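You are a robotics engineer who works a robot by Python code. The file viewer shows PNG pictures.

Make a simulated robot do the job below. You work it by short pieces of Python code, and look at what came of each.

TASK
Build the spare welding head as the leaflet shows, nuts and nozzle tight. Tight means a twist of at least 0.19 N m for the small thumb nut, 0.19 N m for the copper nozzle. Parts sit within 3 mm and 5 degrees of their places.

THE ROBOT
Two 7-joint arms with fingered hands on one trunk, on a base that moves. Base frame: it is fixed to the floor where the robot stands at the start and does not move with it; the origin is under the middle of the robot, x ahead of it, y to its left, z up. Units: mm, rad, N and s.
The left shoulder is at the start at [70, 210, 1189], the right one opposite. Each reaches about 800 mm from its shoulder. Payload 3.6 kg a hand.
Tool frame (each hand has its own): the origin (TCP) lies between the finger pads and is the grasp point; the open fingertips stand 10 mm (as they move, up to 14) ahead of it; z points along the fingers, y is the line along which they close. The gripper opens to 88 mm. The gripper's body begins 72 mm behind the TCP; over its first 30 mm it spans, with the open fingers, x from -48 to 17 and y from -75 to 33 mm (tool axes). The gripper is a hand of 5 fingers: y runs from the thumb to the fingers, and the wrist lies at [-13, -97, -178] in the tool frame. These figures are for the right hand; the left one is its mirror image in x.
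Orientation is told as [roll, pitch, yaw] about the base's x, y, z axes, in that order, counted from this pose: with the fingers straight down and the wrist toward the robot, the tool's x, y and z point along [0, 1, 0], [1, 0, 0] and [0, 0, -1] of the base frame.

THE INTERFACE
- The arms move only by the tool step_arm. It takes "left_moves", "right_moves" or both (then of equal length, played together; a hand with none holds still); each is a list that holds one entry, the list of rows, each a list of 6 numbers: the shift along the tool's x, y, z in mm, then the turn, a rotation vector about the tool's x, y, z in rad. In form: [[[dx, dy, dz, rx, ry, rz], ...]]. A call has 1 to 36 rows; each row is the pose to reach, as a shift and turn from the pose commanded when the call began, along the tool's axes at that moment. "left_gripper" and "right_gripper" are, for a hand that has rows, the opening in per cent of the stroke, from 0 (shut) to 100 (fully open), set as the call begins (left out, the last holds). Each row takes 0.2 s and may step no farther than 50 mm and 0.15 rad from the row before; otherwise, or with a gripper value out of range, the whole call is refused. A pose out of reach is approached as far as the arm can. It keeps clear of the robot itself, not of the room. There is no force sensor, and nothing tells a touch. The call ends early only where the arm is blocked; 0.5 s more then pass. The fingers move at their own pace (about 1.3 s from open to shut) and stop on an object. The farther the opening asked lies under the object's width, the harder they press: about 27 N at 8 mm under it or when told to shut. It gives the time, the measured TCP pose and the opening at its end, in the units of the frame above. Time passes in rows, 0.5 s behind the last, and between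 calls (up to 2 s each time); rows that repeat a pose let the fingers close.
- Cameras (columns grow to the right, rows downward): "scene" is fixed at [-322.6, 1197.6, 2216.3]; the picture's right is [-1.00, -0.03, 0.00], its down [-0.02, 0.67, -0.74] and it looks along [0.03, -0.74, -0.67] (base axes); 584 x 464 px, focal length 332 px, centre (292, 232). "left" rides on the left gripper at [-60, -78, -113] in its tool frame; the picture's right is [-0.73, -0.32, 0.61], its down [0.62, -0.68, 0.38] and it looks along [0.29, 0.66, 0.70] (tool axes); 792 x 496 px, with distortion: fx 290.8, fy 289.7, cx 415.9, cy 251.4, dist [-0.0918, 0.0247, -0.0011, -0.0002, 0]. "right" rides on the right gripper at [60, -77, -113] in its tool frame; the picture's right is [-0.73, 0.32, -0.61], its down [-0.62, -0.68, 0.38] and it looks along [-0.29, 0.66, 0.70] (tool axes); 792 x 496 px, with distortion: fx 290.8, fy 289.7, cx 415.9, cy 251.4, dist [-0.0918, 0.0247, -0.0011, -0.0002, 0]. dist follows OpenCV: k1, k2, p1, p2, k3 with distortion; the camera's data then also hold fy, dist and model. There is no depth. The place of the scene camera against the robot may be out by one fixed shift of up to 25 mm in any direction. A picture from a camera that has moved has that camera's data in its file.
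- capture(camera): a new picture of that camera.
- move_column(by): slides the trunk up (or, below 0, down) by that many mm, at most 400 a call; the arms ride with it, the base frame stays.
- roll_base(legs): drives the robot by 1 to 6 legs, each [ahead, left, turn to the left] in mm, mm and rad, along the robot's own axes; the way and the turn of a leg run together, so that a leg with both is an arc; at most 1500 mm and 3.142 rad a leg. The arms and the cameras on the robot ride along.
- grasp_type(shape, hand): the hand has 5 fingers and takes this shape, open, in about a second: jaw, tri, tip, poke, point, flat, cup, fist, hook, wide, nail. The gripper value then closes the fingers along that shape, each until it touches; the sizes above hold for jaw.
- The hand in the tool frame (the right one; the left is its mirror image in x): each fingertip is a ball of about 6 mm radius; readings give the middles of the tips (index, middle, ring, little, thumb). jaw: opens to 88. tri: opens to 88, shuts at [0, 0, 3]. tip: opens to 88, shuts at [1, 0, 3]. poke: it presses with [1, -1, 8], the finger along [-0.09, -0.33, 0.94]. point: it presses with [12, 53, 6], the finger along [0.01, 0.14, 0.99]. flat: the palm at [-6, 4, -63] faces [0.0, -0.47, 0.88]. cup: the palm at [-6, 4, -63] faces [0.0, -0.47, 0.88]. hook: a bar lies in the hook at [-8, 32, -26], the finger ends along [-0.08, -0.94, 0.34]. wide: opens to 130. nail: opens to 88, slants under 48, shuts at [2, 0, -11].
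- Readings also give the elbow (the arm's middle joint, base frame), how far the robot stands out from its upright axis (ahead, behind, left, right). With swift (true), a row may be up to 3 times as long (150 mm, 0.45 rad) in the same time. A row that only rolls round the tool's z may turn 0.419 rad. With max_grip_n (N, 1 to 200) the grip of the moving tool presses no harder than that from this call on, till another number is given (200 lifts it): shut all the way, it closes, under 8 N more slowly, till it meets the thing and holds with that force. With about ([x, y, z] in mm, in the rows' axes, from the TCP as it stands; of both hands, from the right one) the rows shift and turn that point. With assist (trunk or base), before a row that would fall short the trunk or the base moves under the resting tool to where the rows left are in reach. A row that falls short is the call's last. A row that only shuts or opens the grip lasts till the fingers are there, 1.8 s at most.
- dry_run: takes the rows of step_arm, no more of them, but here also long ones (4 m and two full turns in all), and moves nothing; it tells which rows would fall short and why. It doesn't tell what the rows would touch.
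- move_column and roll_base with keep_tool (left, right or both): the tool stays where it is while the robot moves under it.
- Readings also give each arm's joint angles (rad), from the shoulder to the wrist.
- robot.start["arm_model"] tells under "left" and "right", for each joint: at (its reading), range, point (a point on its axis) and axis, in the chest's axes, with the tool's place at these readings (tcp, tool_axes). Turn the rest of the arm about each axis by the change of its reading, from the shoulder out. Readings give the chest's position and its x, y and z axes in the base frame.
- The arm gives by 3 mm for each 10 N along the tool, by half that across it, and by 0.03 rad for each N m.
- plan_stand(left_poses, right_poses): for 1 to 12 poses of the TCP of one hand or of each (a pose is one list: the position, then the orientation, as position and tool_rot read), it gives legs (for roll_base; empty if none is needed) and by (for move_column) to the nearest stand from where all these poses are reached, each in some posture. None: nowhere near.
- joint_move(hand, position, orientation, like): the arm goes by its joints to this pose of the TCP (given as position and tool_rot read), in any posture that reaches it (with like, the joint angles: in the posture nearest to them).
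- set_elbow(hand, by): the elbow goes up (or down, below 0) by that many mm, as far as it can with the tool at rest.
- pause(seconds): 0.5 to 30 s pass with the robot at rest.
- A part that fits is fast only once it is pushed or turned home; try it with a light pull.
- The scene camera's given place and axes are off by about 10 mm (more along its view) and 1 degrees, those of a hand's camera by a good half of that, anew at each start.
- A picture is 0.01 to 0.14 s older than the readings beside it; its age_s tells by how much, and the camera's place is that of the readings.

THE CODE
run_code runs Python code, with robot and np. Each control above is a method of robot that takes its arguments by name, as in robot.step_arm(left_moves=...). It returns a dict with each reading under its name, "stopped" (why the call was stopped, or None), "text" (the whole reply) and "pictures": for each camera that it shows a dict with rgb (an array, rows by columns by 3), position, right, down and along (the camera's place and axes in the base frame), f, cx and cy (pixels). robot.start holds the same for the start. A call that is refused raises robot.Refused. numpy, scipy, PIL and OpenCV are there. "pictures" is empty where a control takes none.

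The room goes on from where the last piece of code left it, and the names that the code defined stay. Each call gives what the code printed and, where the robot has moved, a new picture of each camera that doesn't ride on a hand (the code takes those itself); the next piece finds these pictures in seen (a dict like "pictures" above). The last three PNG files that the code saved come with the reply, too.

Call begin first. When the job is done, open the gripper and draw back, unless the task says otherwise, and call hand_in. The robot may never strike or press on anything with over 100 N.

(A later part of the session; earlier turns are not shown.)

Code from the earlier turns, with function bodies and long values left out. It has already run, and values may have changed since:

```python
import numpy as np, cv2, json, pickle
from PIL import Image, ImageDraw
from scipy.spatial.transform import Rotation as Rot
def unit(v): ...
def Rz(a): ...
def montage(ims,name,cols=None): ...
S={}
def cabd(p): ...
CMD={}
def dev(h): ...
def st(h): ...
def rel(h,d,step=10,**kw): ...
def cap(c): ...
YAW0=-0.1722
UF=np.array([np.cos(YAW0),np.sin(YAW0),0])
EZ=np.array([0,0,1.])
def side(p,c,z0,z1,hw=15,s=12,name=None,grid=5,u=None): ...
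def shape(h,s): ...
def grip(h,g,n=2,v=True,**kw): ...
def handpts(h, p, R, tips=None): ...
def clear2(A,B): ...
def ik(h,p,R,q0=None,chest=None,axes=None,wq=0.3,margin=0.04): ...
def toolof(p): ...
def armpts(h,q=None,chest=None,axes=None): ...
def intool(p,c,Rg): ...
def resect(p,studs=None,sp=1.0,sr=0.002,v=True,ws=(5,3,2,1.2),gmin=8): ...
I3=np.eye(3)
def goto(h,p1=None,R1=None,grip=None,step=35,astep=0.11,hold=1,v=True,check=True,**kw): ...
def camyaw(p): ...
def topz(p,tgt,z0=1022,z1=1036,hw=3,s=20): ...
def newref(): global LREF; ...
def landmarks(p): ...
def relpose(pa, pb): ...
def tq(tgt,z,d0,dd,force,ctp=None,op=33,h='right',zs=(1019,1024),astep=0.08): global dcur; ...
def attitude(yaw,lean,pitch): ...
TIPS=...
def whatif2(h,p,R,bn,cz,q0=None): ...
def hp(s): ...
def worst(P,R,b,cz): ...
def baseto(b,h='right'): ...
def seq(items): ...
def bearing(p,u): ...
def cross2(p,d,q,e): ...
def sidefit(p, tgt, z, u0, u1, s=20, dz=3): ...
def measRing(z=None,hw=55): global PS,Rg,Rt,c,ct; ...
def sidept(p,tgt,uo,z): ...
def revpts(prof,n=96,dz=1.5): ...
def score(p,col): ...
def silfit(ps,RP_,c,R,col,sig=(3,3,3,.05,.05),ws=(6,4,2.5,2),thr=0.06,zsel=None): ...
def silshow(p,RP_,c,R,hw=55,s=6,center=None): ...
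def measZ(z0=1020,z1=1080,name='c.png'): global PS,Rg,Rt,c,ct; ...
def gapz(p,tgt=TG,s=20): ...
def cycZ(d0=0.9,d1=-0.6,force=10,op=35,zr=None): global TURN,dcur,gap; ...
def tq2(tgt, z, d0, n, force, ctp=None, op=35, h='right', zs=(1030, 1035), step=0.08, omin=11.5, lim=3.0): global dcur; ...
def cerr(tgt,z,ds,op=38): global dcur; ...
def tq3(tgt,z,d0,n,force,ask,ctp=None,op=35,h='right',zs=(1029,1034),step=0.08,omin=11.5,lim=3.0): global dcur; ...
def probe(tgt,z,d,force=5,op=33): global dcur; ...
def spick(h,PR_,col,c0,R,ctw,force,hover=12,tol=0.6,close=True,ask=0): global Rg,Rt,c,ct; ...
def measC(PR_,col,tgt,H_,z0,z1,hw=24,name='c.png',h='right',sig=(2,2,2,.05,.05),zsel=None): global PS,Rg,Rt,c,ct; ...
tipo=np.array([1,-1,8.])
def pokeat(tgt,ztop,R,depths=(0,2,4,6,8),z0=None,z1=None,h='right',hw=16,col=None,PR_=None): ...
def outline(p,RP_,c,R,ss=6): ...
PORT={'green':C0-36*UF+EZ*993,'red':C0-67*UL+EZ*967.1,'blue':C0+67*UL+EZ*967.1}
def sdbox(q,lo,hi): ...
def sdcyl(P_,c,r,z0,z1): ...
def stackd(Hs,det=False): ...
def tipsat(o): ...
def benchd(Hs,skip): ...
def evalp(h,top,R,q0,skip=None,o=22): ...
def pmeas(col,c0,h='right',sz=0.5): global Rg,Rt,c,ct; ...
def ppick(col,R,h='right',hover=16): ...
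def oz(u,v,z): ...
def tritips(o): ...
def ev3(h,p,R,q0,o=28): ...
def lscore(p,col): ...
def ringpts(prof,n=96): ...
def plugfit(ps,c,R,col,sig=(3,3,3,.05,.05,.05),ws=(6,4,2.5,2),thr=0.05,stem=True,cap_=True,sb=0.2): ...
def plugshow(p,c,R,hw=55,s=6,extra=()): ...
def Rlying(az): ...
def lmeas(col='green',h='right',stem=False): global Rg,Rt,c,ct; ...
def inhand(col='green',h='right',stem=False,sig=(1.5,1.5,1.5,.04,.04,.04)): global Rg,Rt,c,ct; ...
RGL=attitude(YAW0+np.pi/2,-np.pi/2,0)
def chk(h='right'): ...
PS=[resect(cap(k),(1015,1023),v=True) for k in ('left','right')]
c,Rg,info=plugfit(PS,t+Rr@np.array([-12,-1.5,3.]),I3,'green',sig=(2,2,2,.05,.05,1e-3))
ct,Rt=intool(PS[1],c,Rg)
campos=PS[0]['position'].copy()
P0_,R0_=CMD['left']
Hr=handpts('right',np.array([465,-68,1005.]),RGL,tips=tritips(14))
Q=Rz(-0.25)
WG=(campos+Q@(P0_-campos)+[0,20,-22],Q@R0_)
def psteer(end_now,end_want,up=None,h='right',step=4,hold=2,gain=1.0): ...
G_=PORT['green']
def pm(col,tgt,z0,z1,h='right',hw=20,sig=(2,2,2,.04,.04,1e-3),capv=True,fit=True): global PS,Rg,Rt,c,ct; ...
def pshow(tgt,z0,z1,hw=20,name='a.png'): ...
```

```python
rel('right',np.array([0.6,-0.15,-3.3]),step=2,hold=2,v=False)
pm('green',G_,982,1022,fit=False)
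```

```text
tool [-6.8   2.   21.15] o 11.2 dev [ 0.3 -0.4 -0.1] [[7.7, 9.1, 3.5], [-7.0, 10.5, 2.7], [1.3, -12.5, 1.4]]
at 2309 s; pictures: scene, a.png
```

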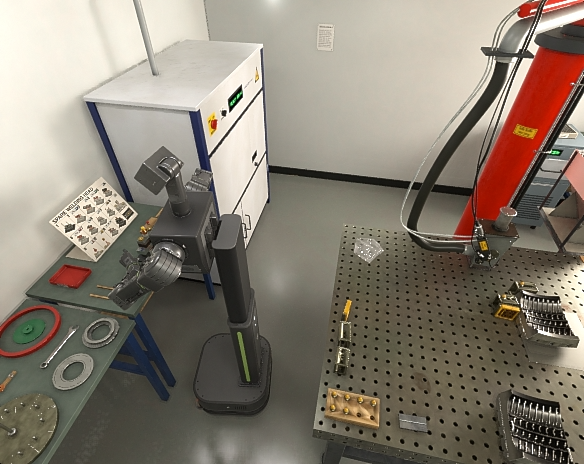

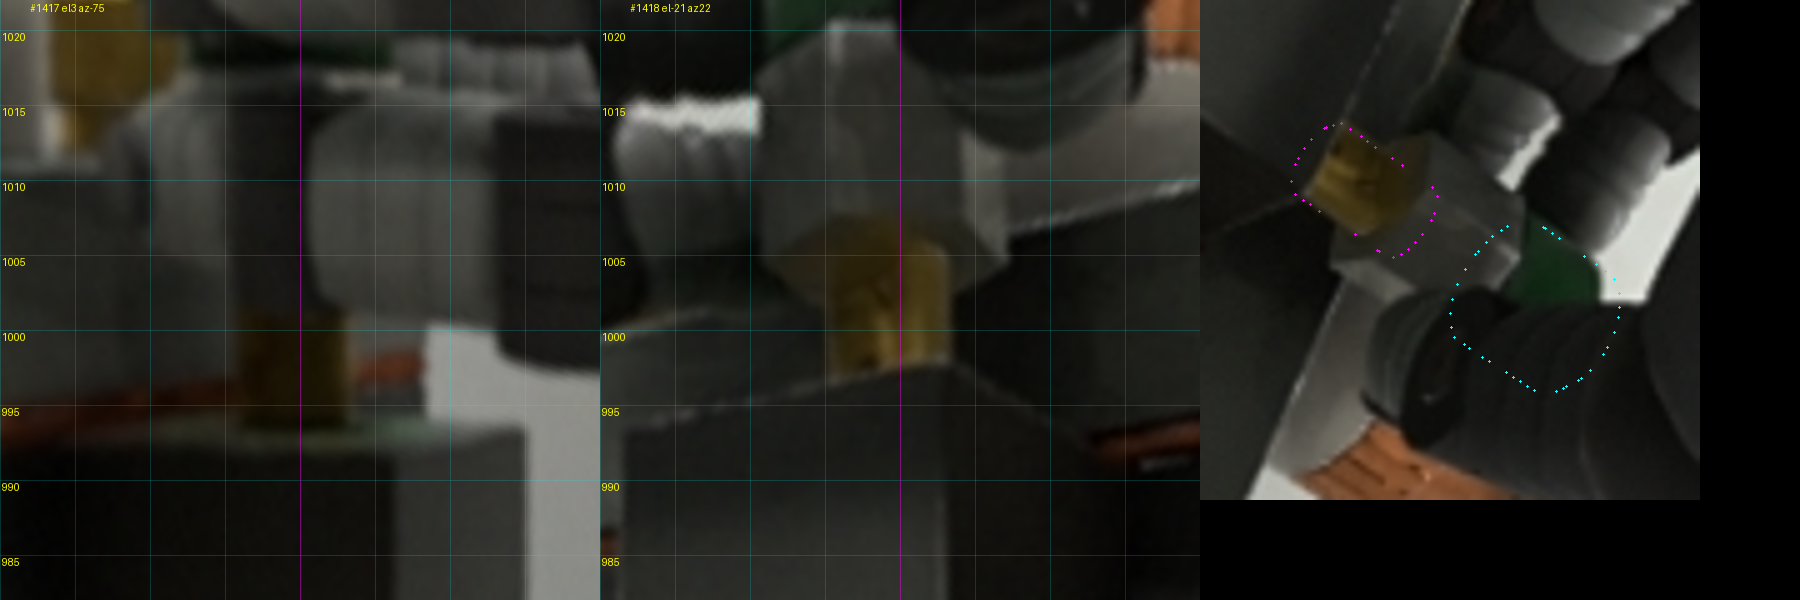

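```python
def down(steps,tgt,z0,z1,h='right',hw=18,lat=(0,0)):
    global PS
    o='left' if h=='right' else 'right'; A=[];B=[]
    for d in steps:
        rel(h,np.r_[lat,-d],step=2,hold=1,v=False); lat=(0,0); PS=[resect(cap(k),(1015,1023),v=False) for k in (o,h)]
        print(d,'tool',(toolof(PS[1])[0]-tgt).round(1),'o',S[h+'_opening'],'dev',dev(h)[0].round(1),np.array(S[h+'_fingertips'])[[0,1,4]].tolist())
        A.append(side(PS[0],tgt,z0,z1,hw=hw,s=12)); B.append(side(PS[1],tgt,z0,z1,hw=hw,s=12))
    montage(A+B,'a.png',cols=len(A))
down([1.5,2],G_,985,1022)
```

```text
1.5 tool [-4.5  2.4 22. ] o 11.2 dev [-0.   0.3  0.9] [[7.7, 9.1, 3.5], [-7.0, 10.5, 2.7], [1.3, -12.5, 1.4]]
2 tool [-7.   3.2 20.1] o 10.7 dev [-2.2  0.8  1.3] [[6.5, 6.5, 2.2], [-7.6, 7.6, 2.3], [-0.5, -5.9, 0.0]]
at 2310 s; pictures: scene, a.png
```

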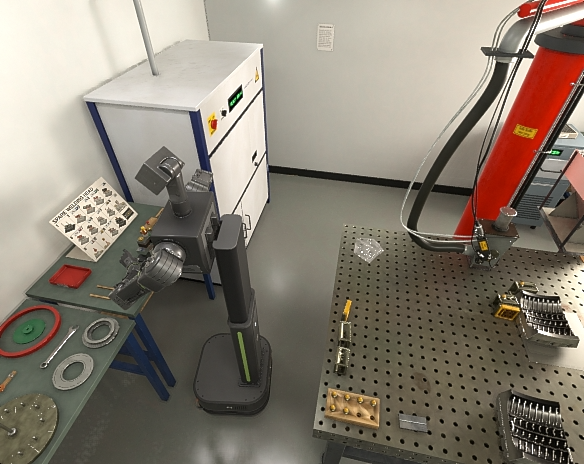

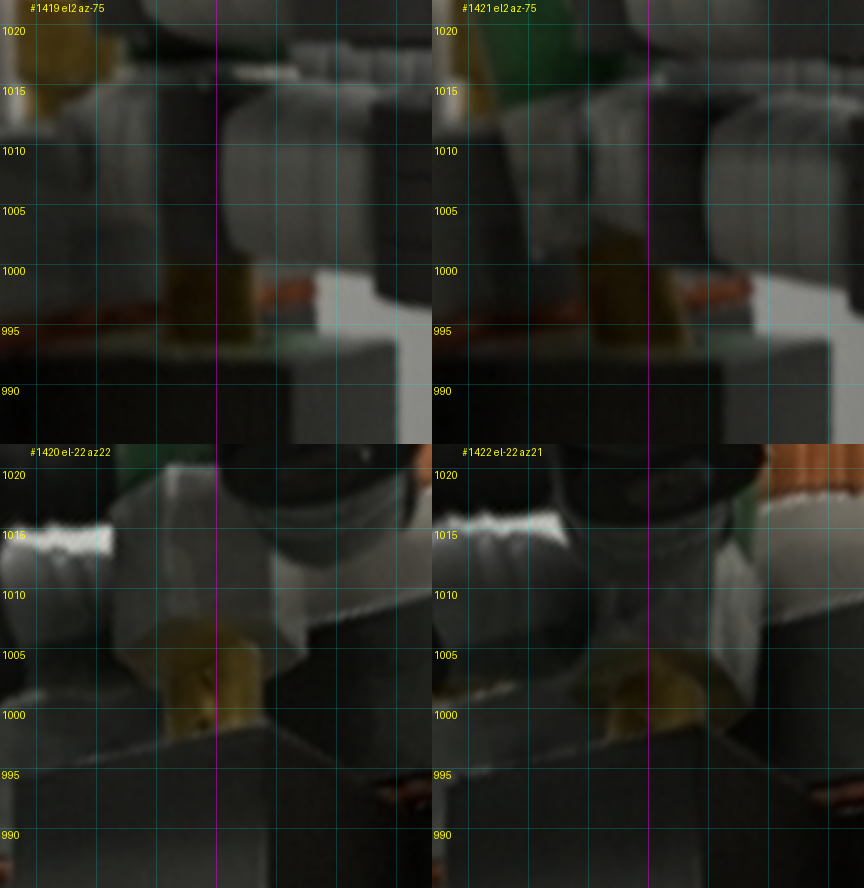

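```python
def bright(im,g=0.6):
    a=np.asarray(im).astype(float)/255; return Image.fromarray((a**g*255).astype(np.uint8))
PS=[resect(cap(k),(1015,1023),v=False) for k in ('left','right')]
montage([bright(side(PS[0],G_,980,1040,hw=28,s=13)),bright(side(PS[1],G_,980,1040,hw=28,s=13))],'a.png')
montage([bright(Image.fromarray(p['rgb'])) for p in PS],'b.png'); print(S['right_fingertips'],S['right_opening'],st('right'))
```

```text
[[6.5, 6.5, 2.2], [-7.6, 7.6, 2.3], [-21.3, -4.7, -54.1], [-31.7, -4.8, -58.6], [-0.5, -5.9, 0.0]] 10.7 t=2310 r p=[462.5, -65.2, 1014.7] r=[-1.631, -0.042, 1.396] dev=[-2.2, 0.8, 1.3] [0, 7, -4] open=10.7 q=[0.47, 1.25, -1.71, 1.7, 1.27, 1.18, -1.85] cab=235
at 2310 s; pictures: a.png, b.png
```

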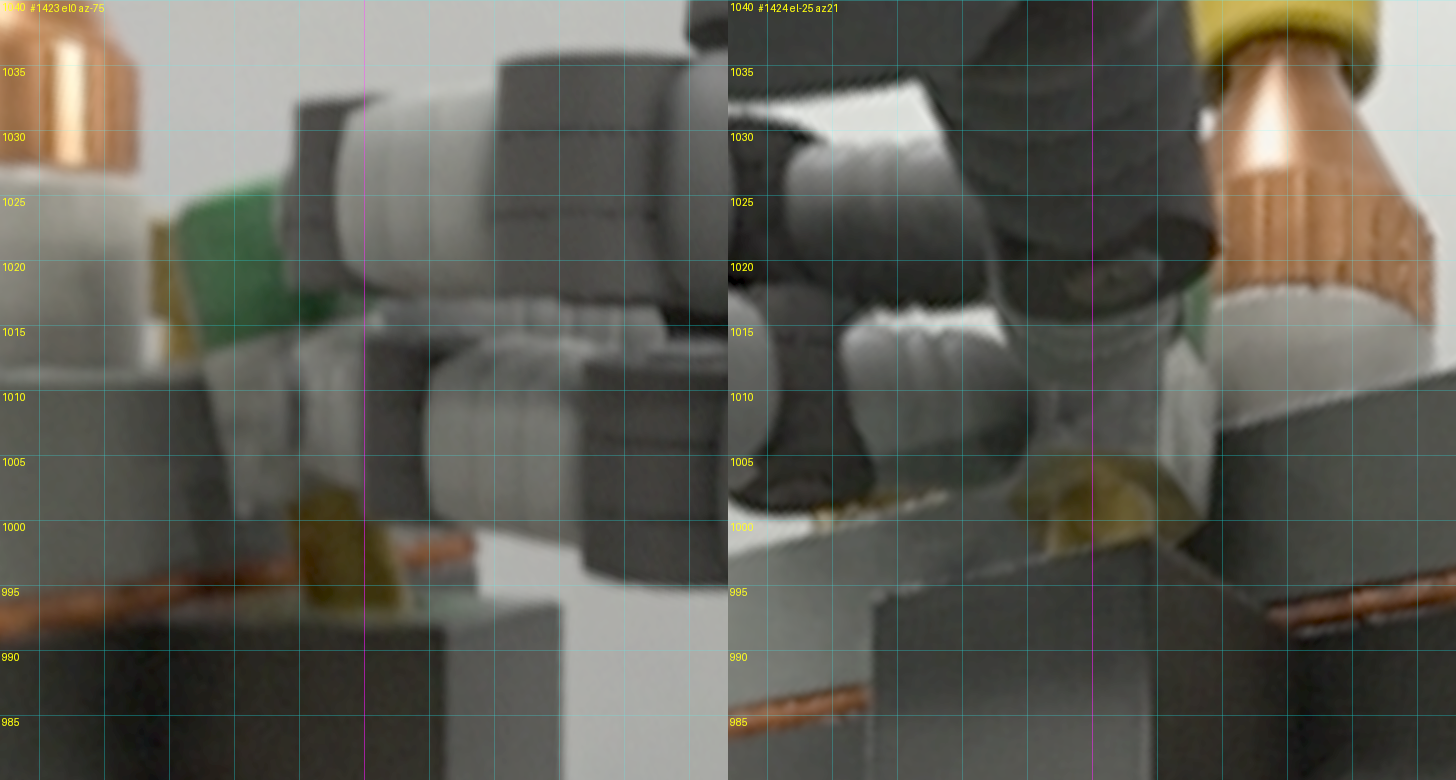

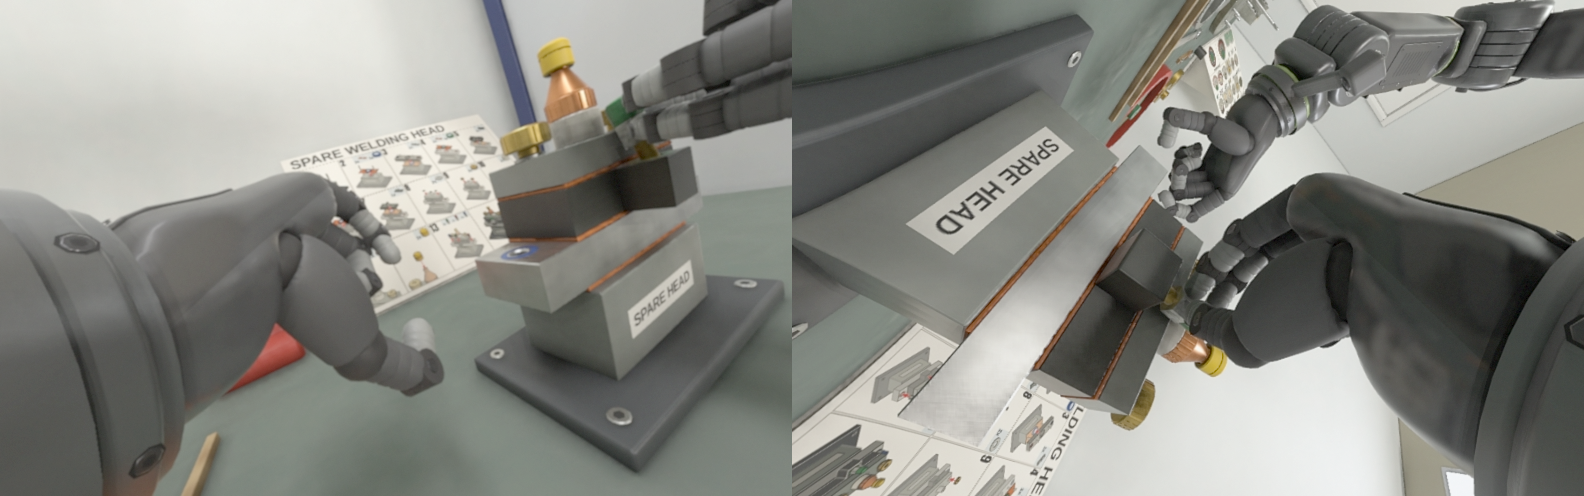

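```python
grip('right',21/0.88,n=3)
PS=[resect(cap(k),(1015,1023),v=False) for k in ('left','right')]
montage([bright(side(PS[0],G_,980,1040,hw=28,s=13)),bright(side(PS[1],G_,980,1040,hw=28,s=13))],'a.png'); print(toolof(PS[1])[0]-G_)
```

```text
open 19.8 [[7.9, 15.8, 3.5], [-6.8, 15.7, 3.1], [-21.7, -6.0, -47.5], [-30.5, -6.9, -51.6], [0.0, -15.9, 2.8]] dev [ 2.  -0.3  1. ]
[-3.13  1.83 19.77]
at 2312 s; pictures: scene, a.png
```

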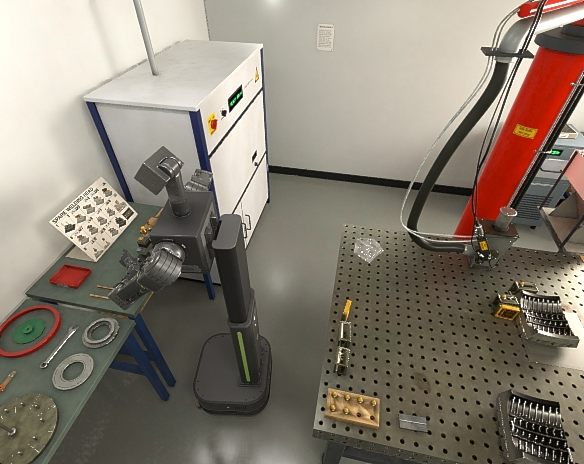

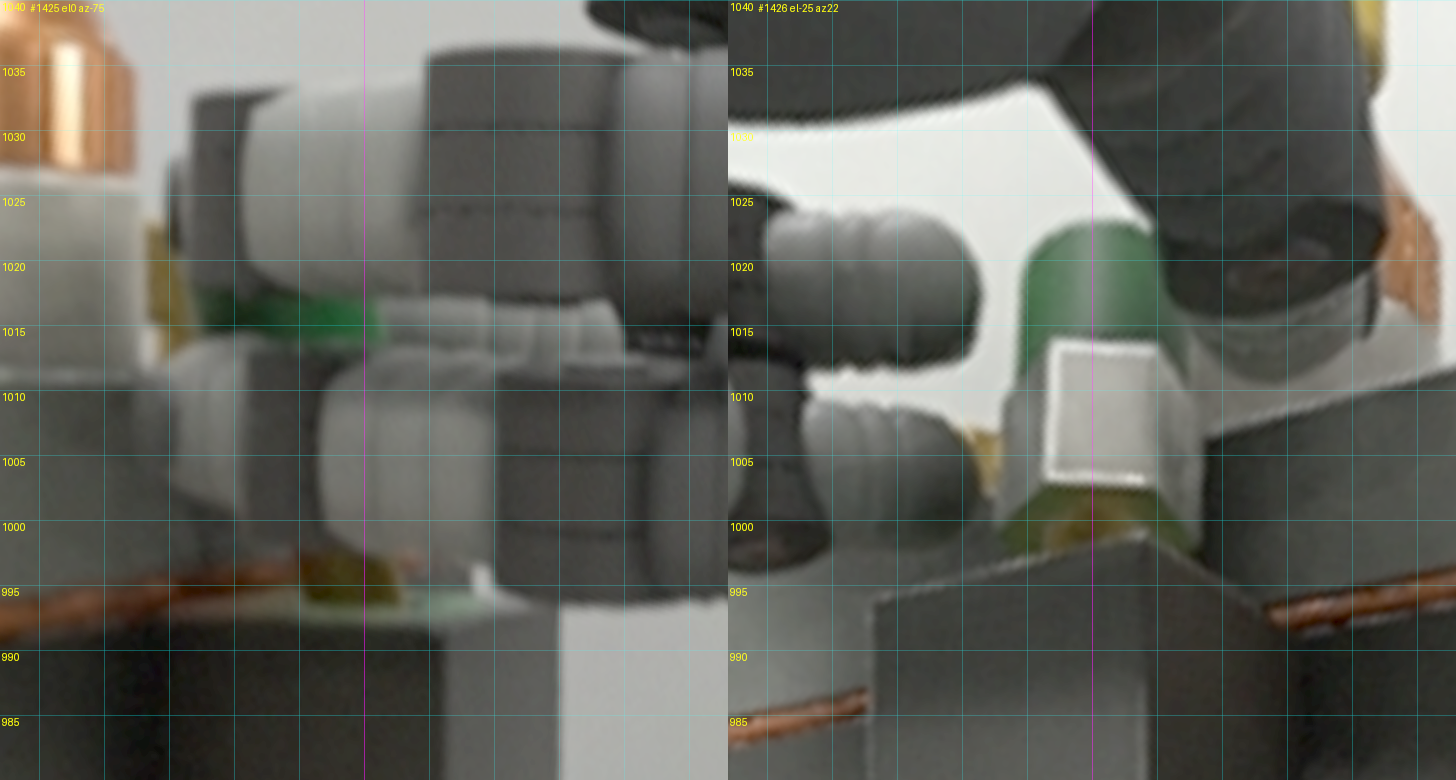

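```python
rel('right',-UF*20+EZ*6,step=5,hold=2,v=False)
PS=[resect(cap(k),(1015,1023),v=False) for k in ('left','right')]
u=unit(np.array([0.2,0.06,1.])); R0_=Rot.from_rotvec(np.cross(EZ,u)).as_matrix()
c,Rg,info=plugfit(PS,G_+u*31,R0_,'green',sig=(3,3,3,.06,.06,1e-3),stem=False); print(c-G_,c-35*Rg[:,2]-G_,Rg[:,2],info)
montage([bright(side(PS[0],G_,980,1040,hw=22,s=11)),bright(side(PS[1],G_,980,1040,hw=22,s=11)),bright(plugshow(PS[0],c,Rg,hw=60,s=4)),bright(plugshow(PS[1],c,Rg,hw=50,s=4.8))],'a.png',cols=4)
```

```text
[ 7.23  2.9  30.09] [-0.41  1.12 -4.02] [0.22 0.05 0.97] {'n': [67, 43], 'inl': 105, 'med': 0.17, 'bias': -0.08}
at 2313 s; pictures: scene, a.png
```

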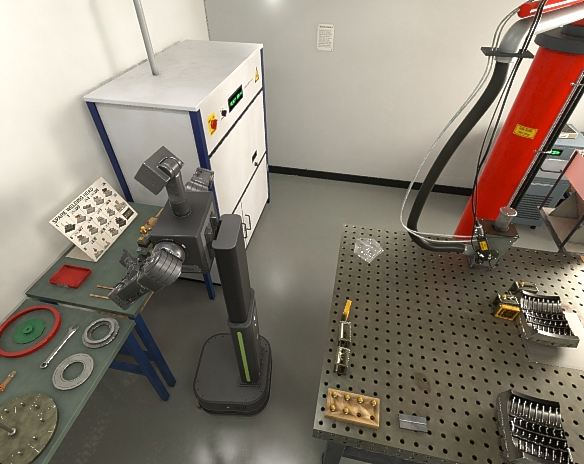

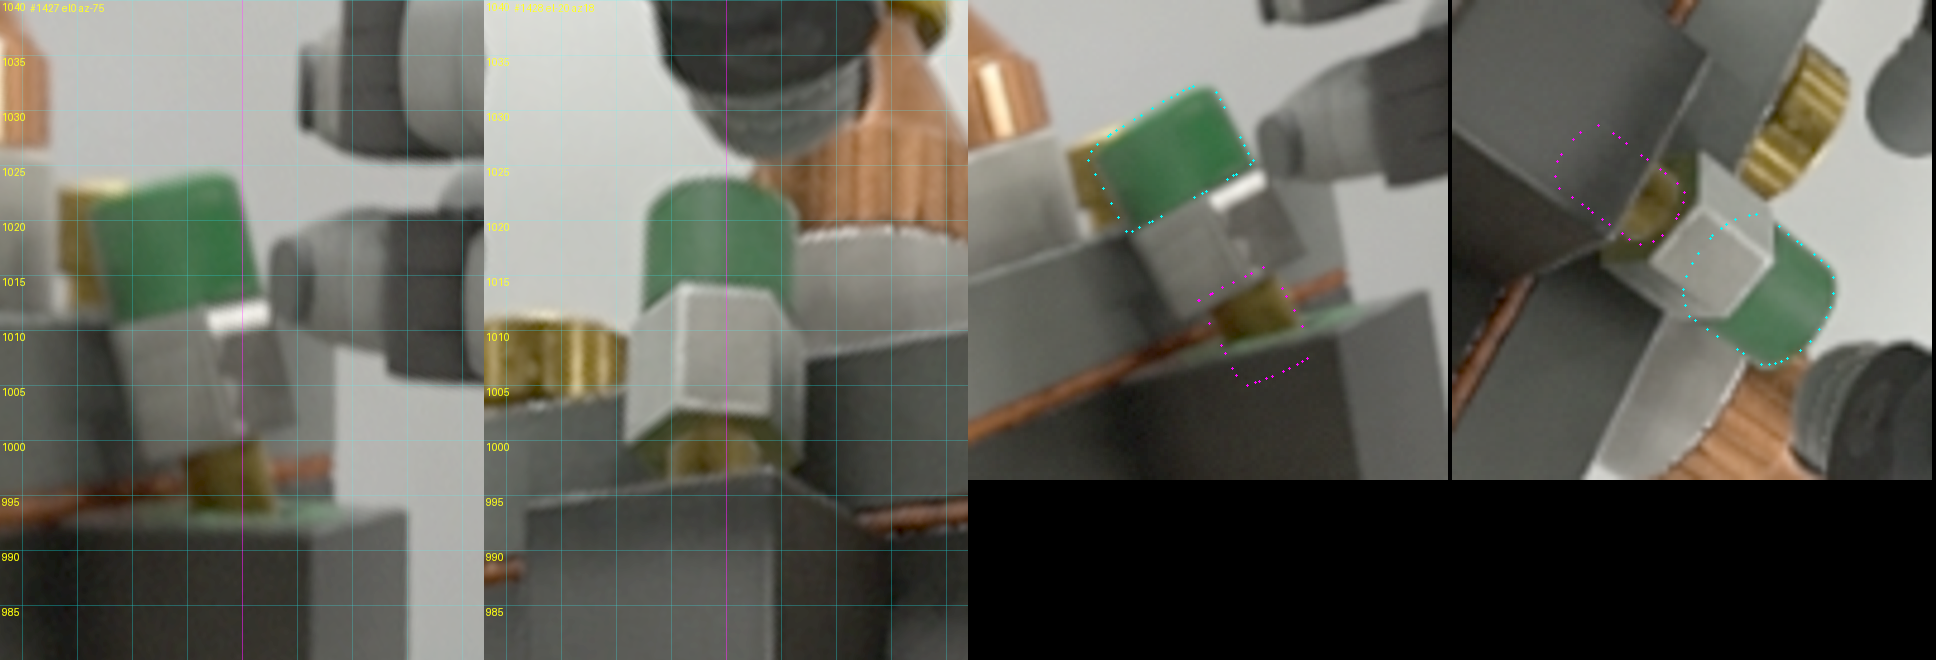

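```python
RPG=attitude(YAW0,0,-0.45)
TIPS['poke']=np.array([[1,-1,3.],[-7,-4,-40],[-21,-5,-47],[-30,-7,-52],[0,-30,-30]])
Hl=handpts('left',*CMD['left']); Al=armpts('left',np.array(S['left_joint angles']))
def evk(p,R,q0,h='right',tips='poke'):
    Hs=handpts(h,p,R,tips=TIPS[tips]); q,e=ik(h,p,R,q0=q0,margin=0.1); A=armpts(h,q); o='left' if h=='right' else 'right'
    Hl=handpts(o,*CMD[o]); Al=armpts(o,np.array(S[o+'_joint angles']))
    return dict(e=round(e,1),q=np.round(q,2).tolist(),st=stackd(Hs,True),arm=round(stackd(A)),other=round(min(clear2(a,b) for a in (Hs,A) for b in (Hl,Al))),cab=round(min(cabd(a)-r for a,r in zip(*A))))
qq=np.array(S['right_joint angles']); ROUTE=[]
for loc,R in (((425,-62,1070),attitude(1.4,-1.4,0)),((425,-62,1085),attitude(1.0,-0.9,-0.1)),((430,-62,1085),attitude(0.5,-0.45,-0.3)),((440,-64,1075),RPG),((466,-69,1023),RPG)):
    r=evk(np.array(loc,float),R,qq); qq=np.array(r['q']); print(loc,r); ROUTE.append((np.array(loc,float),R))
```

```text
(425, -62, 1070) {'e': 0.0, 'q': [0.48, 1.57, -1.68, 2.11, 1.35, 0.9, -1.87], 'st': (np.float64(60.2), 'cap', 0), 'arm': 152, 'other': 120, 'cab': 130}
(425, -62, 1085) {'e': 0.0, 'q': [0.51, 1.72, -1.49, 2.4, 2.22, 0.6, -2.08], 'st': (np.float64(62.8), 'cap', 0), 'arm': 162, 'other': 130, 'cab': 127}
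(430, -62, 1085) {'e': 1.4, 'q': [0.89, 1.72, -1.72, 2.41, 2.63, 0.57, -1.85], 'st': (np.float64(58.9), 'cap', 0), 'arm': 154, 'other': 147, 'cab': 125}
(440, -64, 1075) {'e': 4.4, 'q': [1.41, 1.56, -2.35, 2.41, 2.62, 1.08, -1.15], 'st': (np.float64(43.5), 'cap', 3), 'arm': 142, 'other': 140, 'cab': 133}
(466, -69, 1023) {'e': 0.0, 'q': [1.32, 1.36, -2.34, 2.22, 2.59, 1.13, -0.98], 'st': (np.float64(5.2), 'cap', 2), 'arm': 100, 'other': 98, 'cab': 153}
at 2313 s; pictures: none, as the robot has not moved
```

```python
cP,RP_g=c.copy(),Rg.copy()
goto('right',np.array([420,-62,1045.]),attitude(1.4,-1.5,0),step=15,hold=0); shape('right','poke')
for loc,R in (((420,-62,1052),attitude(1.0,-0.9,-0.1)),((428,-62,1052),attitude(0.5,-0.45,-0.3)),((440,-64,1052),RPG)):
    goto('right',np.array(loc,float),R,step=15,astep=0.1,hold=0); chk()
print(S['right_fingertips'])
goto('right',G_+[2,1,45]-RPG@tipo,RPG,step=8,hold=2)
PS=[resect(cap(k),(1015,1023),v=False) for k in ('left','right')]
c,Rg,info=plugfit(PS,cP,RP_g,'green',sig=(3,3,3,.06,.06,1e-3),stem=False); print(c-G_,c-35*Rg[:,2]-G_,Rg[:,2],info)
t,Rr=toolof(PS[1]); print('tip',t+Rr@tipo-G_,'index',t+Rr@np.array(S['right_fingertips'][0])-G_)
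montage([bright(side(PS[0],G_,985,1060,hw=26,s=10),.8),bright(side(PS[1],G_,985,1060,hw=26,s=10),.8)],'a.png')
```

```text
t=2314 r p=[422.0, -61.7, 1046.2] r=[-1.492, 0.003, 1.399] dev=[2.0, 0.3, 1.2] [-2, 8, -1] open=19.8 q=[0.45, 1.46, -1.72, 1.99, 1.31, 1.04, -1.92] cab=208
t=2318 r p=[420.2, -62.4, 1054.5] r=[-0.896, -0.062, 1.077] dev=[0.2, -0.4, 2.5] [3, 6, -1] open=0.1 q=[0.54, 1.64, -1.59, 2.33, 2.13, 0.65, -2.04] cab=200
  arm-stack 155 cab 128
t=2320 r p=[429.3, -61.7, 1053.8] r=[-0.463, -0.268, 0.631] dev=[1.3, 0.3, 1.8] [3, 4, -1] open=0.1 q=[0.58, 1.64, -1.52, 2.35, 2.48, 0.63, -1.72] cab=200
  arm-stack 141 cab 128
t=2322 r p=[440.9, -62.8, 1053.6] r=[0.001, -0.441, -0.175] dev=[0.9, 1.2, 1.6] [2, 9, -2] open=0.1 q=[0.56, 1.52, -1.53, 2.38, 2.6, 1.1, -1.14] cab=209
  arm-stack 136 cab 135
[[1.8, 0.5, 2.9], [-6.6, -3.3, -39.8], [-20.7, -5.7, -45.9], [-31.1, -7.5, -51.0], [5.3, -3.3, -33.9]]
t=2323 r p=[468.9, -67.6, 1047.4] r=[0.001, -0.441, -0.175] dev=[1.2, 1.1, 1.8] [2, 9, -2] open=0.1 q=[0.59, 1.47, -1.49, 2.29, 2.66, 1.04, -1.18] cab=211
[ 6.7   1.08 30.09] [-0.02 -0.38 -4.23] [0.19 0.04 0.98] {'n': [69, 73], 'inl': 134, 'med': 0.17, 'bias': -0.11}
tip [ 2.65  1.08 47.  ] index [ 1.97  1.98 52.26]
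at 2323 s; pictures: scene, a.png
```

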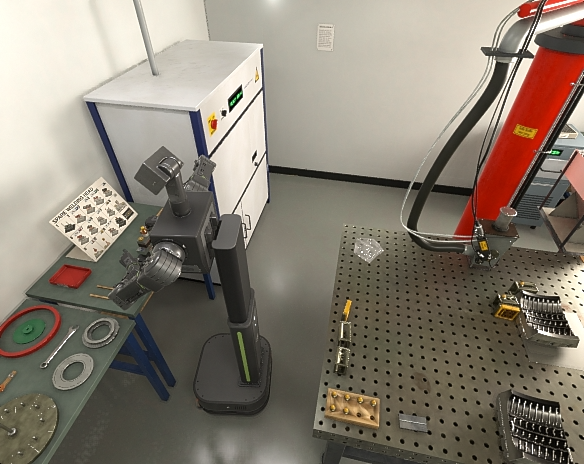

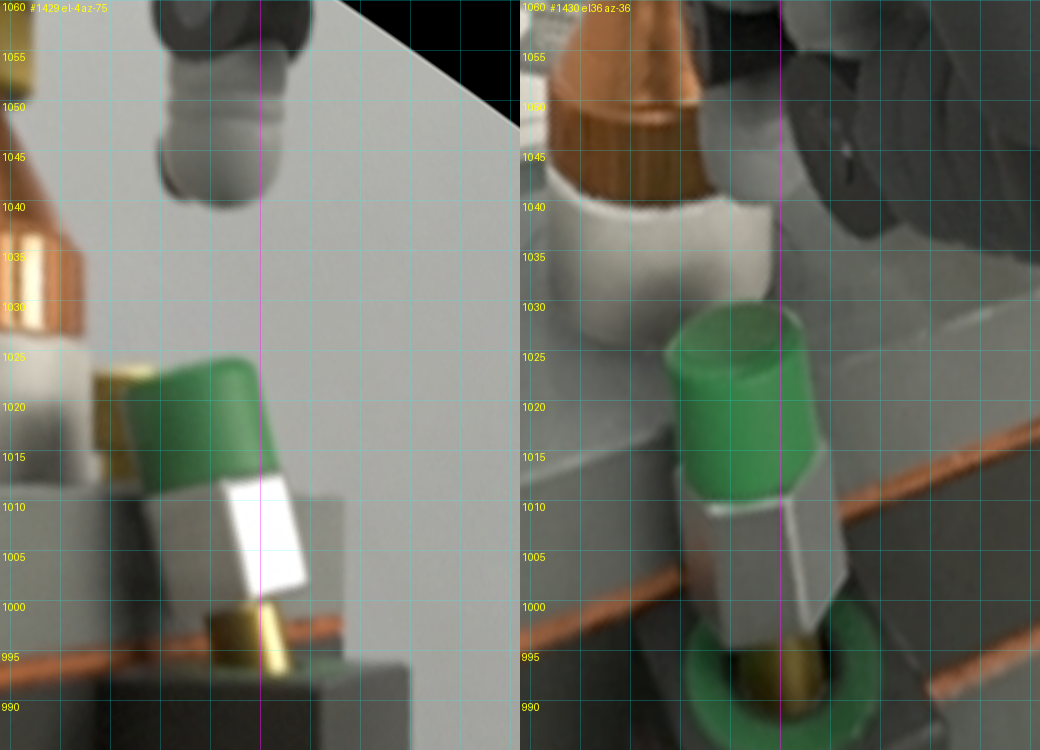

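```python
def press(steps,col,tgt,z0,z1,h='right',hw=17):
    global PS,c,Rg
    o='left' if h=='right' else 'right'; A=[]
    for d in steps:
        rel(h,np.array(d,float),step=3,hold=1,v=False); PS=[resect(cap(k),(1015,1023),v=False) for k in (o,h)]
        c,Rg,info=plugfit(PS,c,Rg,col,sig=(2,2,3,.06,.06,1e-3),stem=False)
        dv=dev(h)[0]; print(d,'top',(c-tgt).round(1),Rg[:2,2].round(2),info['inl'],'dev',dv.round(1),S[h+'_fingertips'][0])
        A.append(bright(side(PS[0],tgt,z0,z1,hw=hw,s=10),.8))
        if np.linalg.norm(dv)>7: break
    montage(A,'a.png',cols=5)
press([(1.2,0,-13),(0,0,-2.5),(-1.2,0,-1.5),(-1.2,-0.3,-1.5),(-1.2,-0.3,-1.5)],'green',G_,985,1045)
```

```text
(1.2, 0, -13) top [ 6.8  1.  30.1] [0.18 0.05] 124 dev [1.3 0.6 2.3] [1.8, 0.5, 2.9]
(0, 0, -2.5) top [ 6.6  1.2 30.1] [0.18 0.05] 118 dev [ 1.9 -0.3  2.4] [1.8, 0.5, 2.9]
(-1.2, 0, -1.5) top [ 6.5  1.1 29.1] [0.18 0.06] 2 dev [0.9 0.6 0.2] [1.8, 0.5, 2.9]
(-1.2, -0.3, -1.5) top [ 6.4  1.1 29. ] [0.18 0.06] 1 dev [1.5 0.  2.5] [1.8, 0.5, 2.9]
(-1.2, -0.3, -1.5) top [ 3.1 -1.7 27.9] [0.16 0.02] 18 dev [0.2 0.6 2.3] [1.8, 0.5, 2.9]
at 2327 s; pictures: scene, a.png
```

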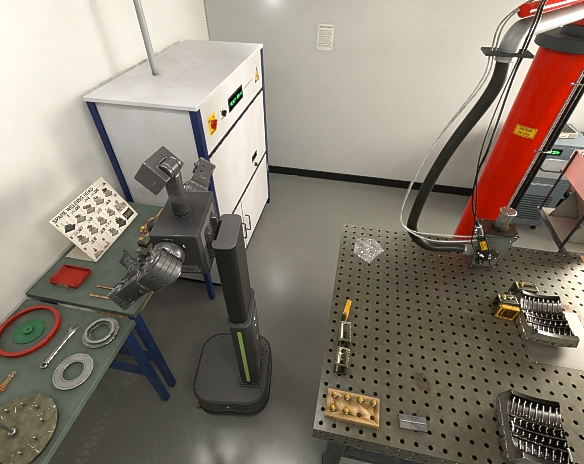

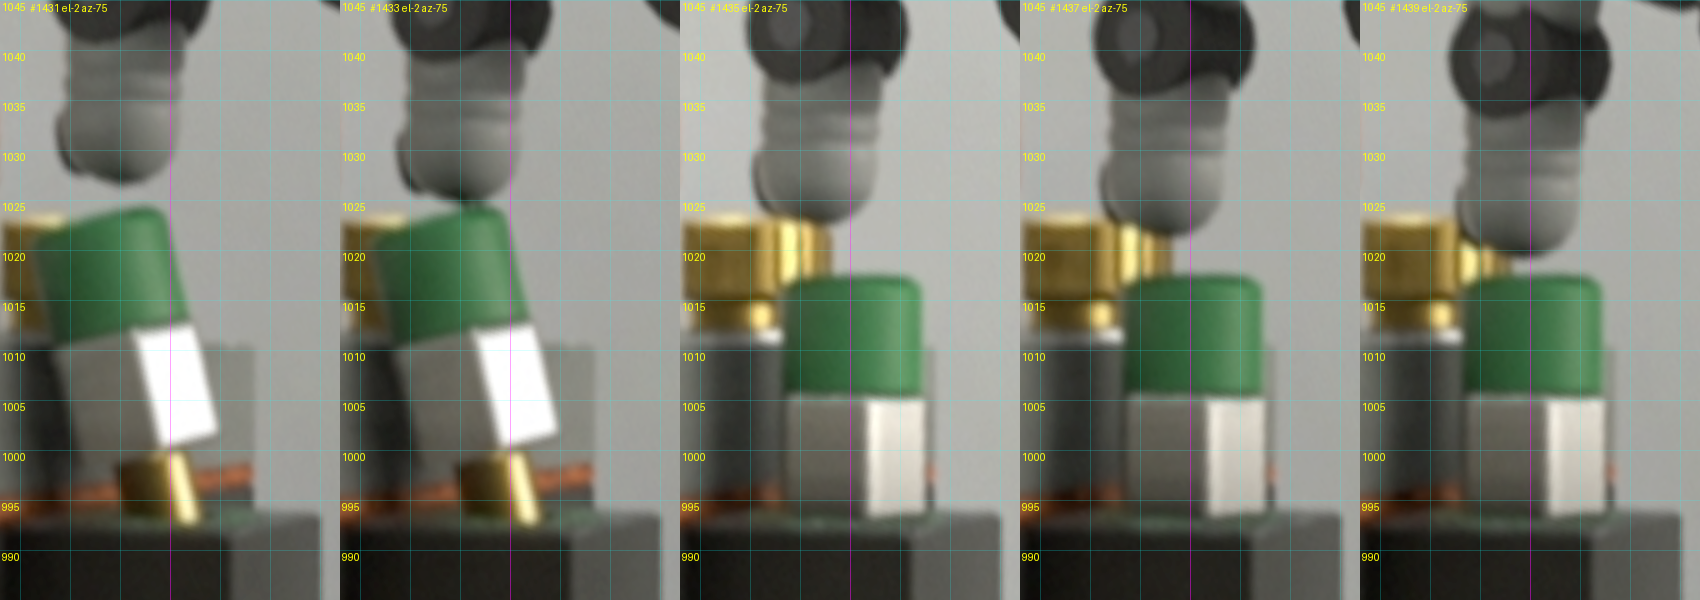

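```python
c=G_+EZ*24.3; Rg=I3.copy()
press([(-1.5,0,-2),(0,0,-2),(0,0,-2),(0,0,-2),(0,0,-1.5)],'green',G_,985,1035)
```

```text
(-1.5, 0, -2) top [-0.4 -0.6 24. ] [-0.   -0.02] 111 dev [ 1.2 -0.2  1.3] [1.8, 0.5, 2.9]
(0, 0, -2) top [-0.3 -0.5 24.4] [-0.02 -0.01] 111 dev [1.2 0.  2.6] [1.8, 0.5, 2.9]
(0, 0, -2) top [-0.5 -0.1 24.5] [-0.04  0.01] 118 dev [1.  1.2 4.7] [1.8, 0.5, 2.9]
(0, 0, -2) top [-0.4 -0.5 24.4] [-0.03  0.  ] 111 dev [-0.5  1.   6.5] [1.7, 1.6, 3.1]
LARGE DEV t=2331 r p=[463.3, -68.4, 1024.4] r=[0.004, -0.453, -0.175] dev=[-0.5, 0.9, 8.3] [3, -4, -1] open=0.1 q=[0.61, 1.42, -1.58, 2.22, 2.57, 1.05, -1.1] cab=216
(0, 0, -1.5) top [-0.5 -0.2 24.4] [-0.03  0.  ] 103 dev [-0.5  0.9  8.3] [1.7, 1.6, 3.1]
at 2331 s; pictures: scene, a.png
```

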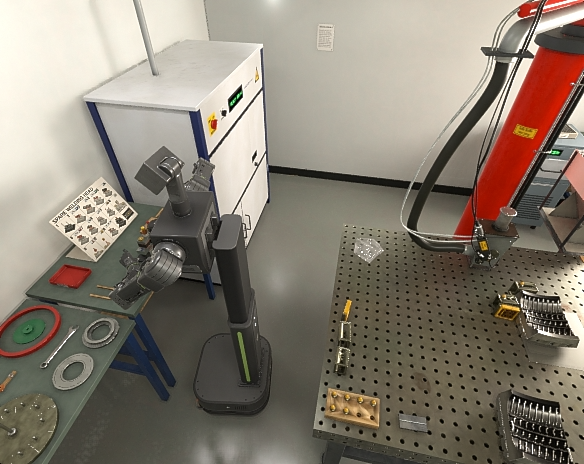

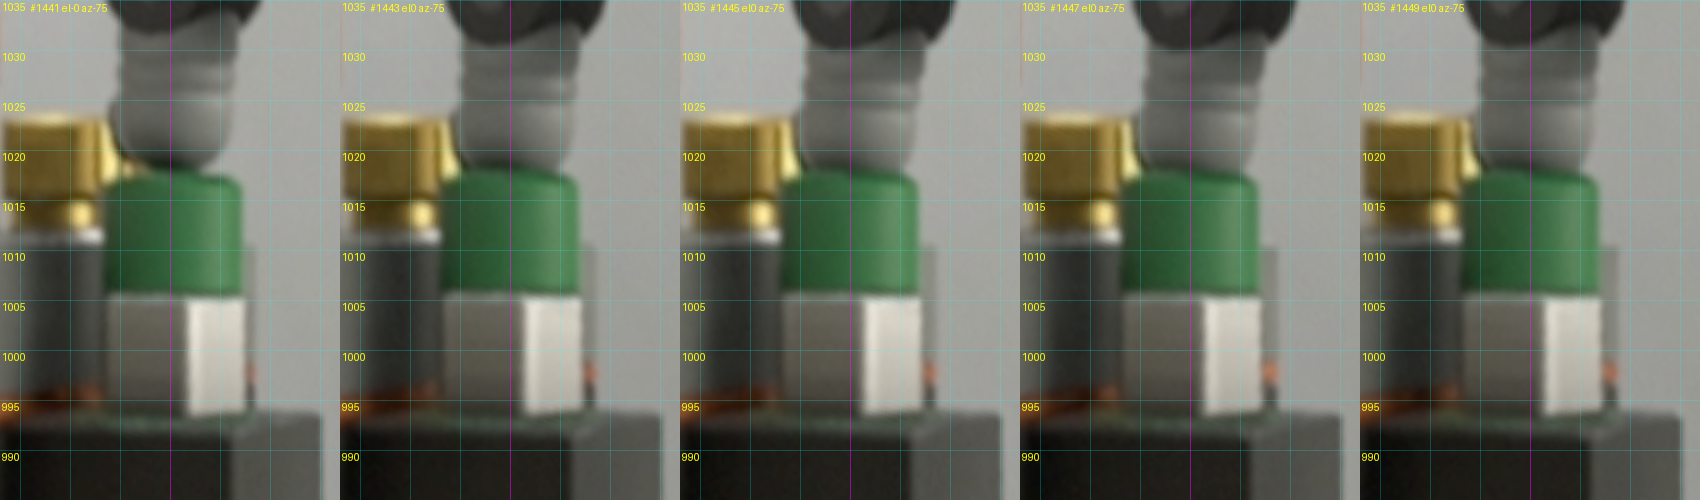

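```python
rel('right',EZ*28-UF*15,step=6,hold=1,v=False)
goto('left',WG[0]+[8,-25,-15],WG[1],step=10,hold=2); print(stackd(handpts('left',*CMD['left']),True))
PS=[resect(cap(k),(1015,1023),v=False) for k in ('left','right')]; print(PS[0]['position'])
montage([bright(side(PS[0],G_,985,1021,hw=18,s=20),.6),bright(side(PS[1],G_,980,1025,hw=18,s=16),.7)],'a.png')
```

```text
t=2335 l p=[553.5, 16.0, 948.1] r=[-0.52, -0.69, -0.459] dev=[-2.7, 0.7, -0.7] [3, 1, 0] open=37.0 q=[0.75, -0.18, -1.74, 0.73, 1.62, 0.48, -0.16]
(np.float64(24.4), 'silver', 28)
[427.99  83.13 995.19]
at 2335 s; pictures: scene, a.png
```

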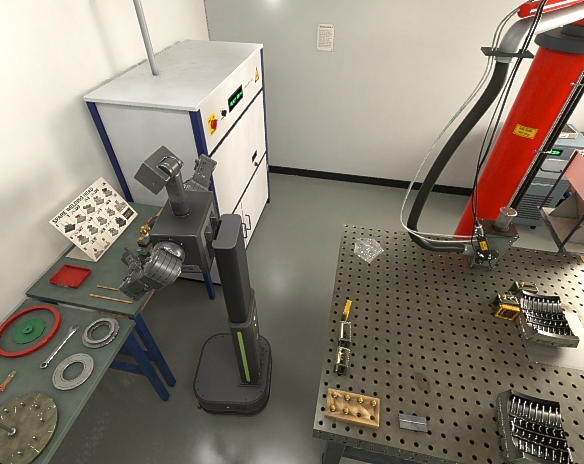

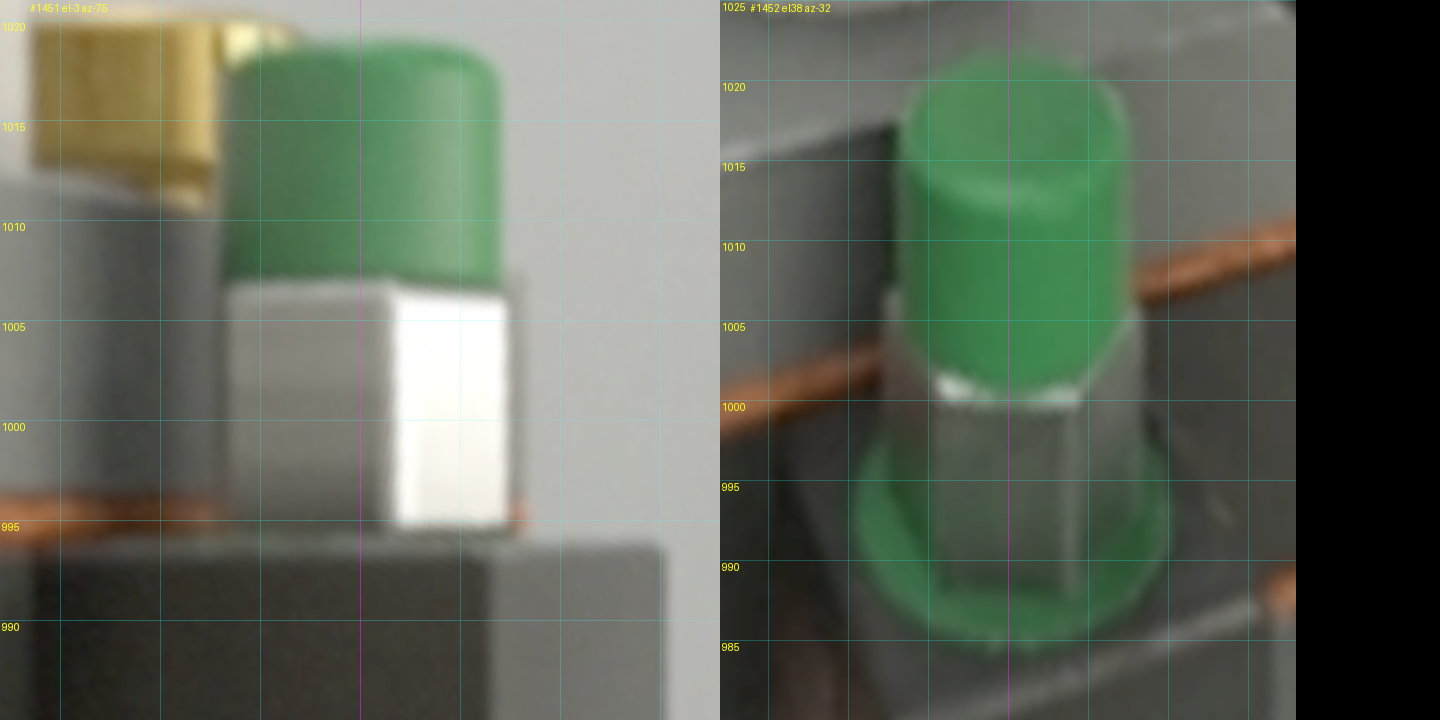

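```python
goto('left',WG[0]+[0,0,15],WG[1],step=10,hold=0)
goto('right',np.array([430,-62,1050.]),attitude(0.5,-0.45,-0.3),step=15,hold=0); shape('right','tip'); grip('right',22/0.88,n=2)
RGT=attitude(YAW0+np.pi/2-0.2,-0.65,0)
goto('right',np.array([440,-64,1045.]),RGT,step=15,hold=0); chk()
PLACED=['green']
capc=G_+EZ*19.5; PC=np.array([0,-0.5,2.2])
goto('right',capc-RGT@PC+EZ*15,RGT,step=8,hold=2)
def pinchm(col,tgt,z0,z1,h='right',dzc=19.5):
    global PS,c,Rg
    o='left' if h=='right' else 'right'; PS=[resect(cap(k),(1015,1023),v=False) for k in (o,h)]
    c,Rg,info=plugfit(PS,c,Rg,col,sig=(1,1,2,.01,.01,1e-3),stem=False); t,Rr=toolof(PS[1]); T_=np.array(S[h+'_fingertips'])[[0,4]]@Rr.T+t
    e=c-EZ*(24.3-dzc)-(t+Rr@PC); print('top',(c-tgt).round(1),info['inl'],'e',e.round(1),'tips',(T_-tgt).round(1).tolist(),'o',S[h+'_opening'],'dev',dev(h)[0].round(1))
    s=min(14,650/(z1-z0)); montage([bright(side(p,tgt,z0,z1,hw=26,s=s),.8) for p in PS],'a.png'); return e
c=G_+EZ*24.3; Rg=I3.copy(); e=pinchm('green',G_,985,1045)
rel('right',e*[0.8,0.8,1],step=4,hold=2,v=False); e=pinchm('green',G_,985,1035)
```

```text
t=2336 l p=[546.0, 39.9, 979.3] r=[-0.52, -0.69, -0.46] dev=[-2.2, -0.4, 0.5] [3, 1, -1] open=37.0 q=[0.68, 0.0, -1.51, 1.09, 1.82, 0.37, -0.61]
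t=2338 r p=[429.4, -61.5, 1051.4] r=[-0.46, -0.266, 0.629] dev=[-0.6, 0.5, 1.4] [4, 7, -3] open=0.1 q=[0.6, 1.64, -1.54, 2.34, 2.49, 0.63, -1.72] cab=198
open 19.8 [[-0.4, 16.2, 4.1], [-7.2, -2.8, -39.0], [-20.7, -5.7, -45.9], [-30.2, -7.6, -51.9], [0.0, -18.9, 3.0]] dev [-0.4  0.3  1.5]
t=2343 r p=[441.0, -64.6, 1046.2] r=[-0.646, 0.002, 1.197] dev=[1.0, -0.6, 1.2] [0, 4, -2] open=19.7 q=[0.48, 1.66, -1.3, 2.23, 2.83, 0.19, -2.51] cab=203
  arm-stack 120 cab 130
t=2346 r p=[467.7, -68.0, 1027.8] r=[-0.646, 0.001, 1.196] dev=[0.4, 0.2, -1.5] [1, 4, -3] open=19.7 q=[-0.9, 1.77, 0.0, 2.11, 2.27, 0.27, -1.83] cab=218
top [ 0.1 -0.3 24.1] 131 e [  0.1   2.  -14.7] tips [[7.5, 12.8, 32.8], [-6.4, -19.5, 33.3]] o 19.7 dev [ 0.4  0.2 -1.5]
top [-0.1 -0.4 24.2] 123 e [ 0.5 -0.  -0.7] tips [[6.9, 14.6, 18.9], [-6.9, -17.7, 19.3]] o 20.0 dev [ 1.  -0.9 -0.7]
at 2347 s; pictures: scene, a.png
```

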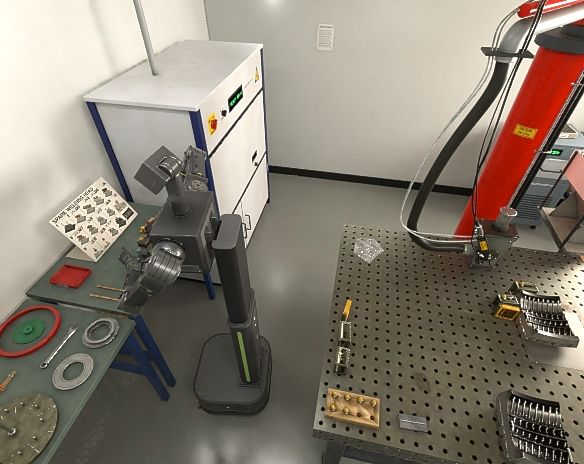

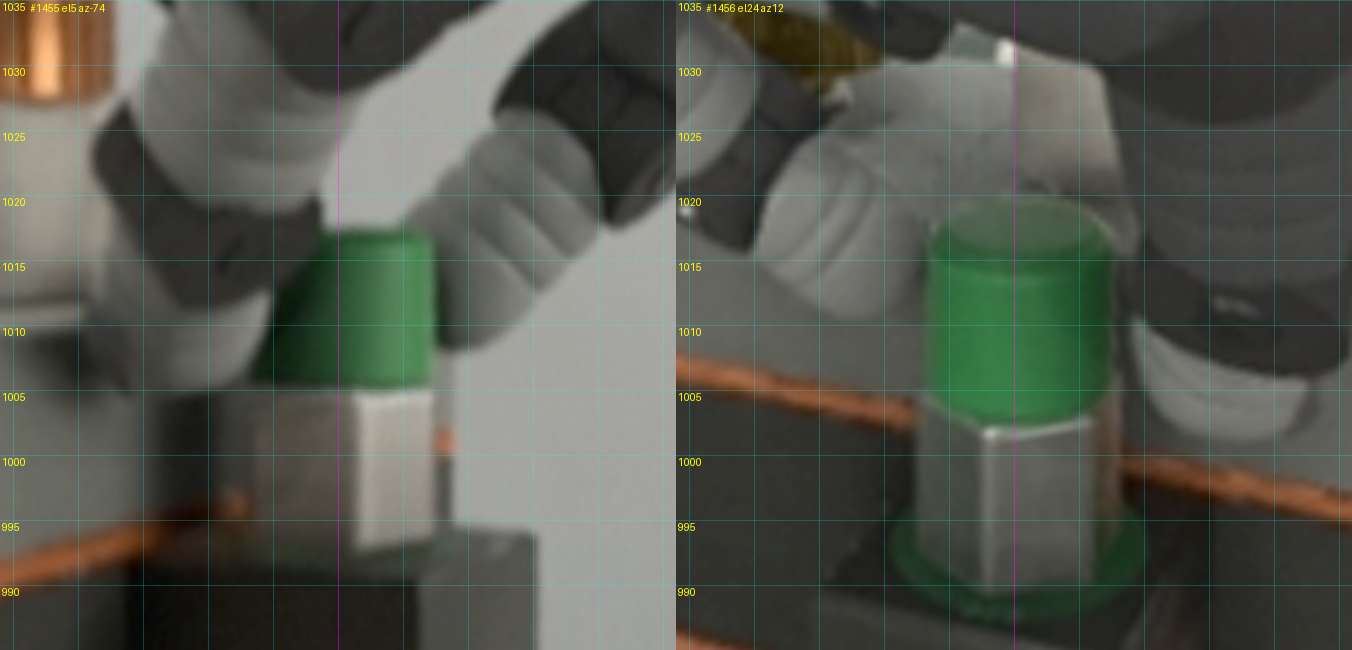

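```python
grip('right',9/0.88,n=3,max_grip_n=5); e=pinchm('green',G_,985,1035); ims=[bright(side(PS[0],G_,985,1030,hw=20,s=12),.8)]
if S['right_opening']>10.5:
    for d in (1.5,1.5):
        rel('right',EZ*d,step=2,hold=1,v=False); e=pinchm('green',G_,985,1035); ims.append(bright(side(PS[0],G_,985,1030,hw=20,s=12),.8))
montage(ims,'b.png',cols=4)
```

```text
open 11.5 [[0.9, 10.5, 2.8], [-6.8, -3.0, -45.1], [-20.8, -5.3, -50.6], [-29.6, -6.0, -56.3], [-0.2, -13.6, 1.5]] dev [ 1.7 -1.  -0. ]
top [-0.1 -0.7 24.3] 94 e [-0.1 -0.2 -0.2] tips [[3.8, 9.8, 18.7], [-5.0, -12.7, 20.3]] o 11.5 dev [ 1.7 -1.  -0. ]
top [-0.1 -0.7 24.2] 98 e [-0.2  0.2 -1. ] tips [[3.9, 9.5, 19.4], [-5.0, -11.8, 19.6]] o 12.0 dev [ 1.4 -0.9 -1.7]
top [ 0.  -0.7 24.3] 95 e [ 0.  -0.2 -2.4] tips [[3.7, 9.8, 20.9], [-5.1, -11.4, 21.1]] o 12.0 dev [ 0.7 -1.  -0.9]
at 2350 s; pictures: scene, a.png, b.png
```

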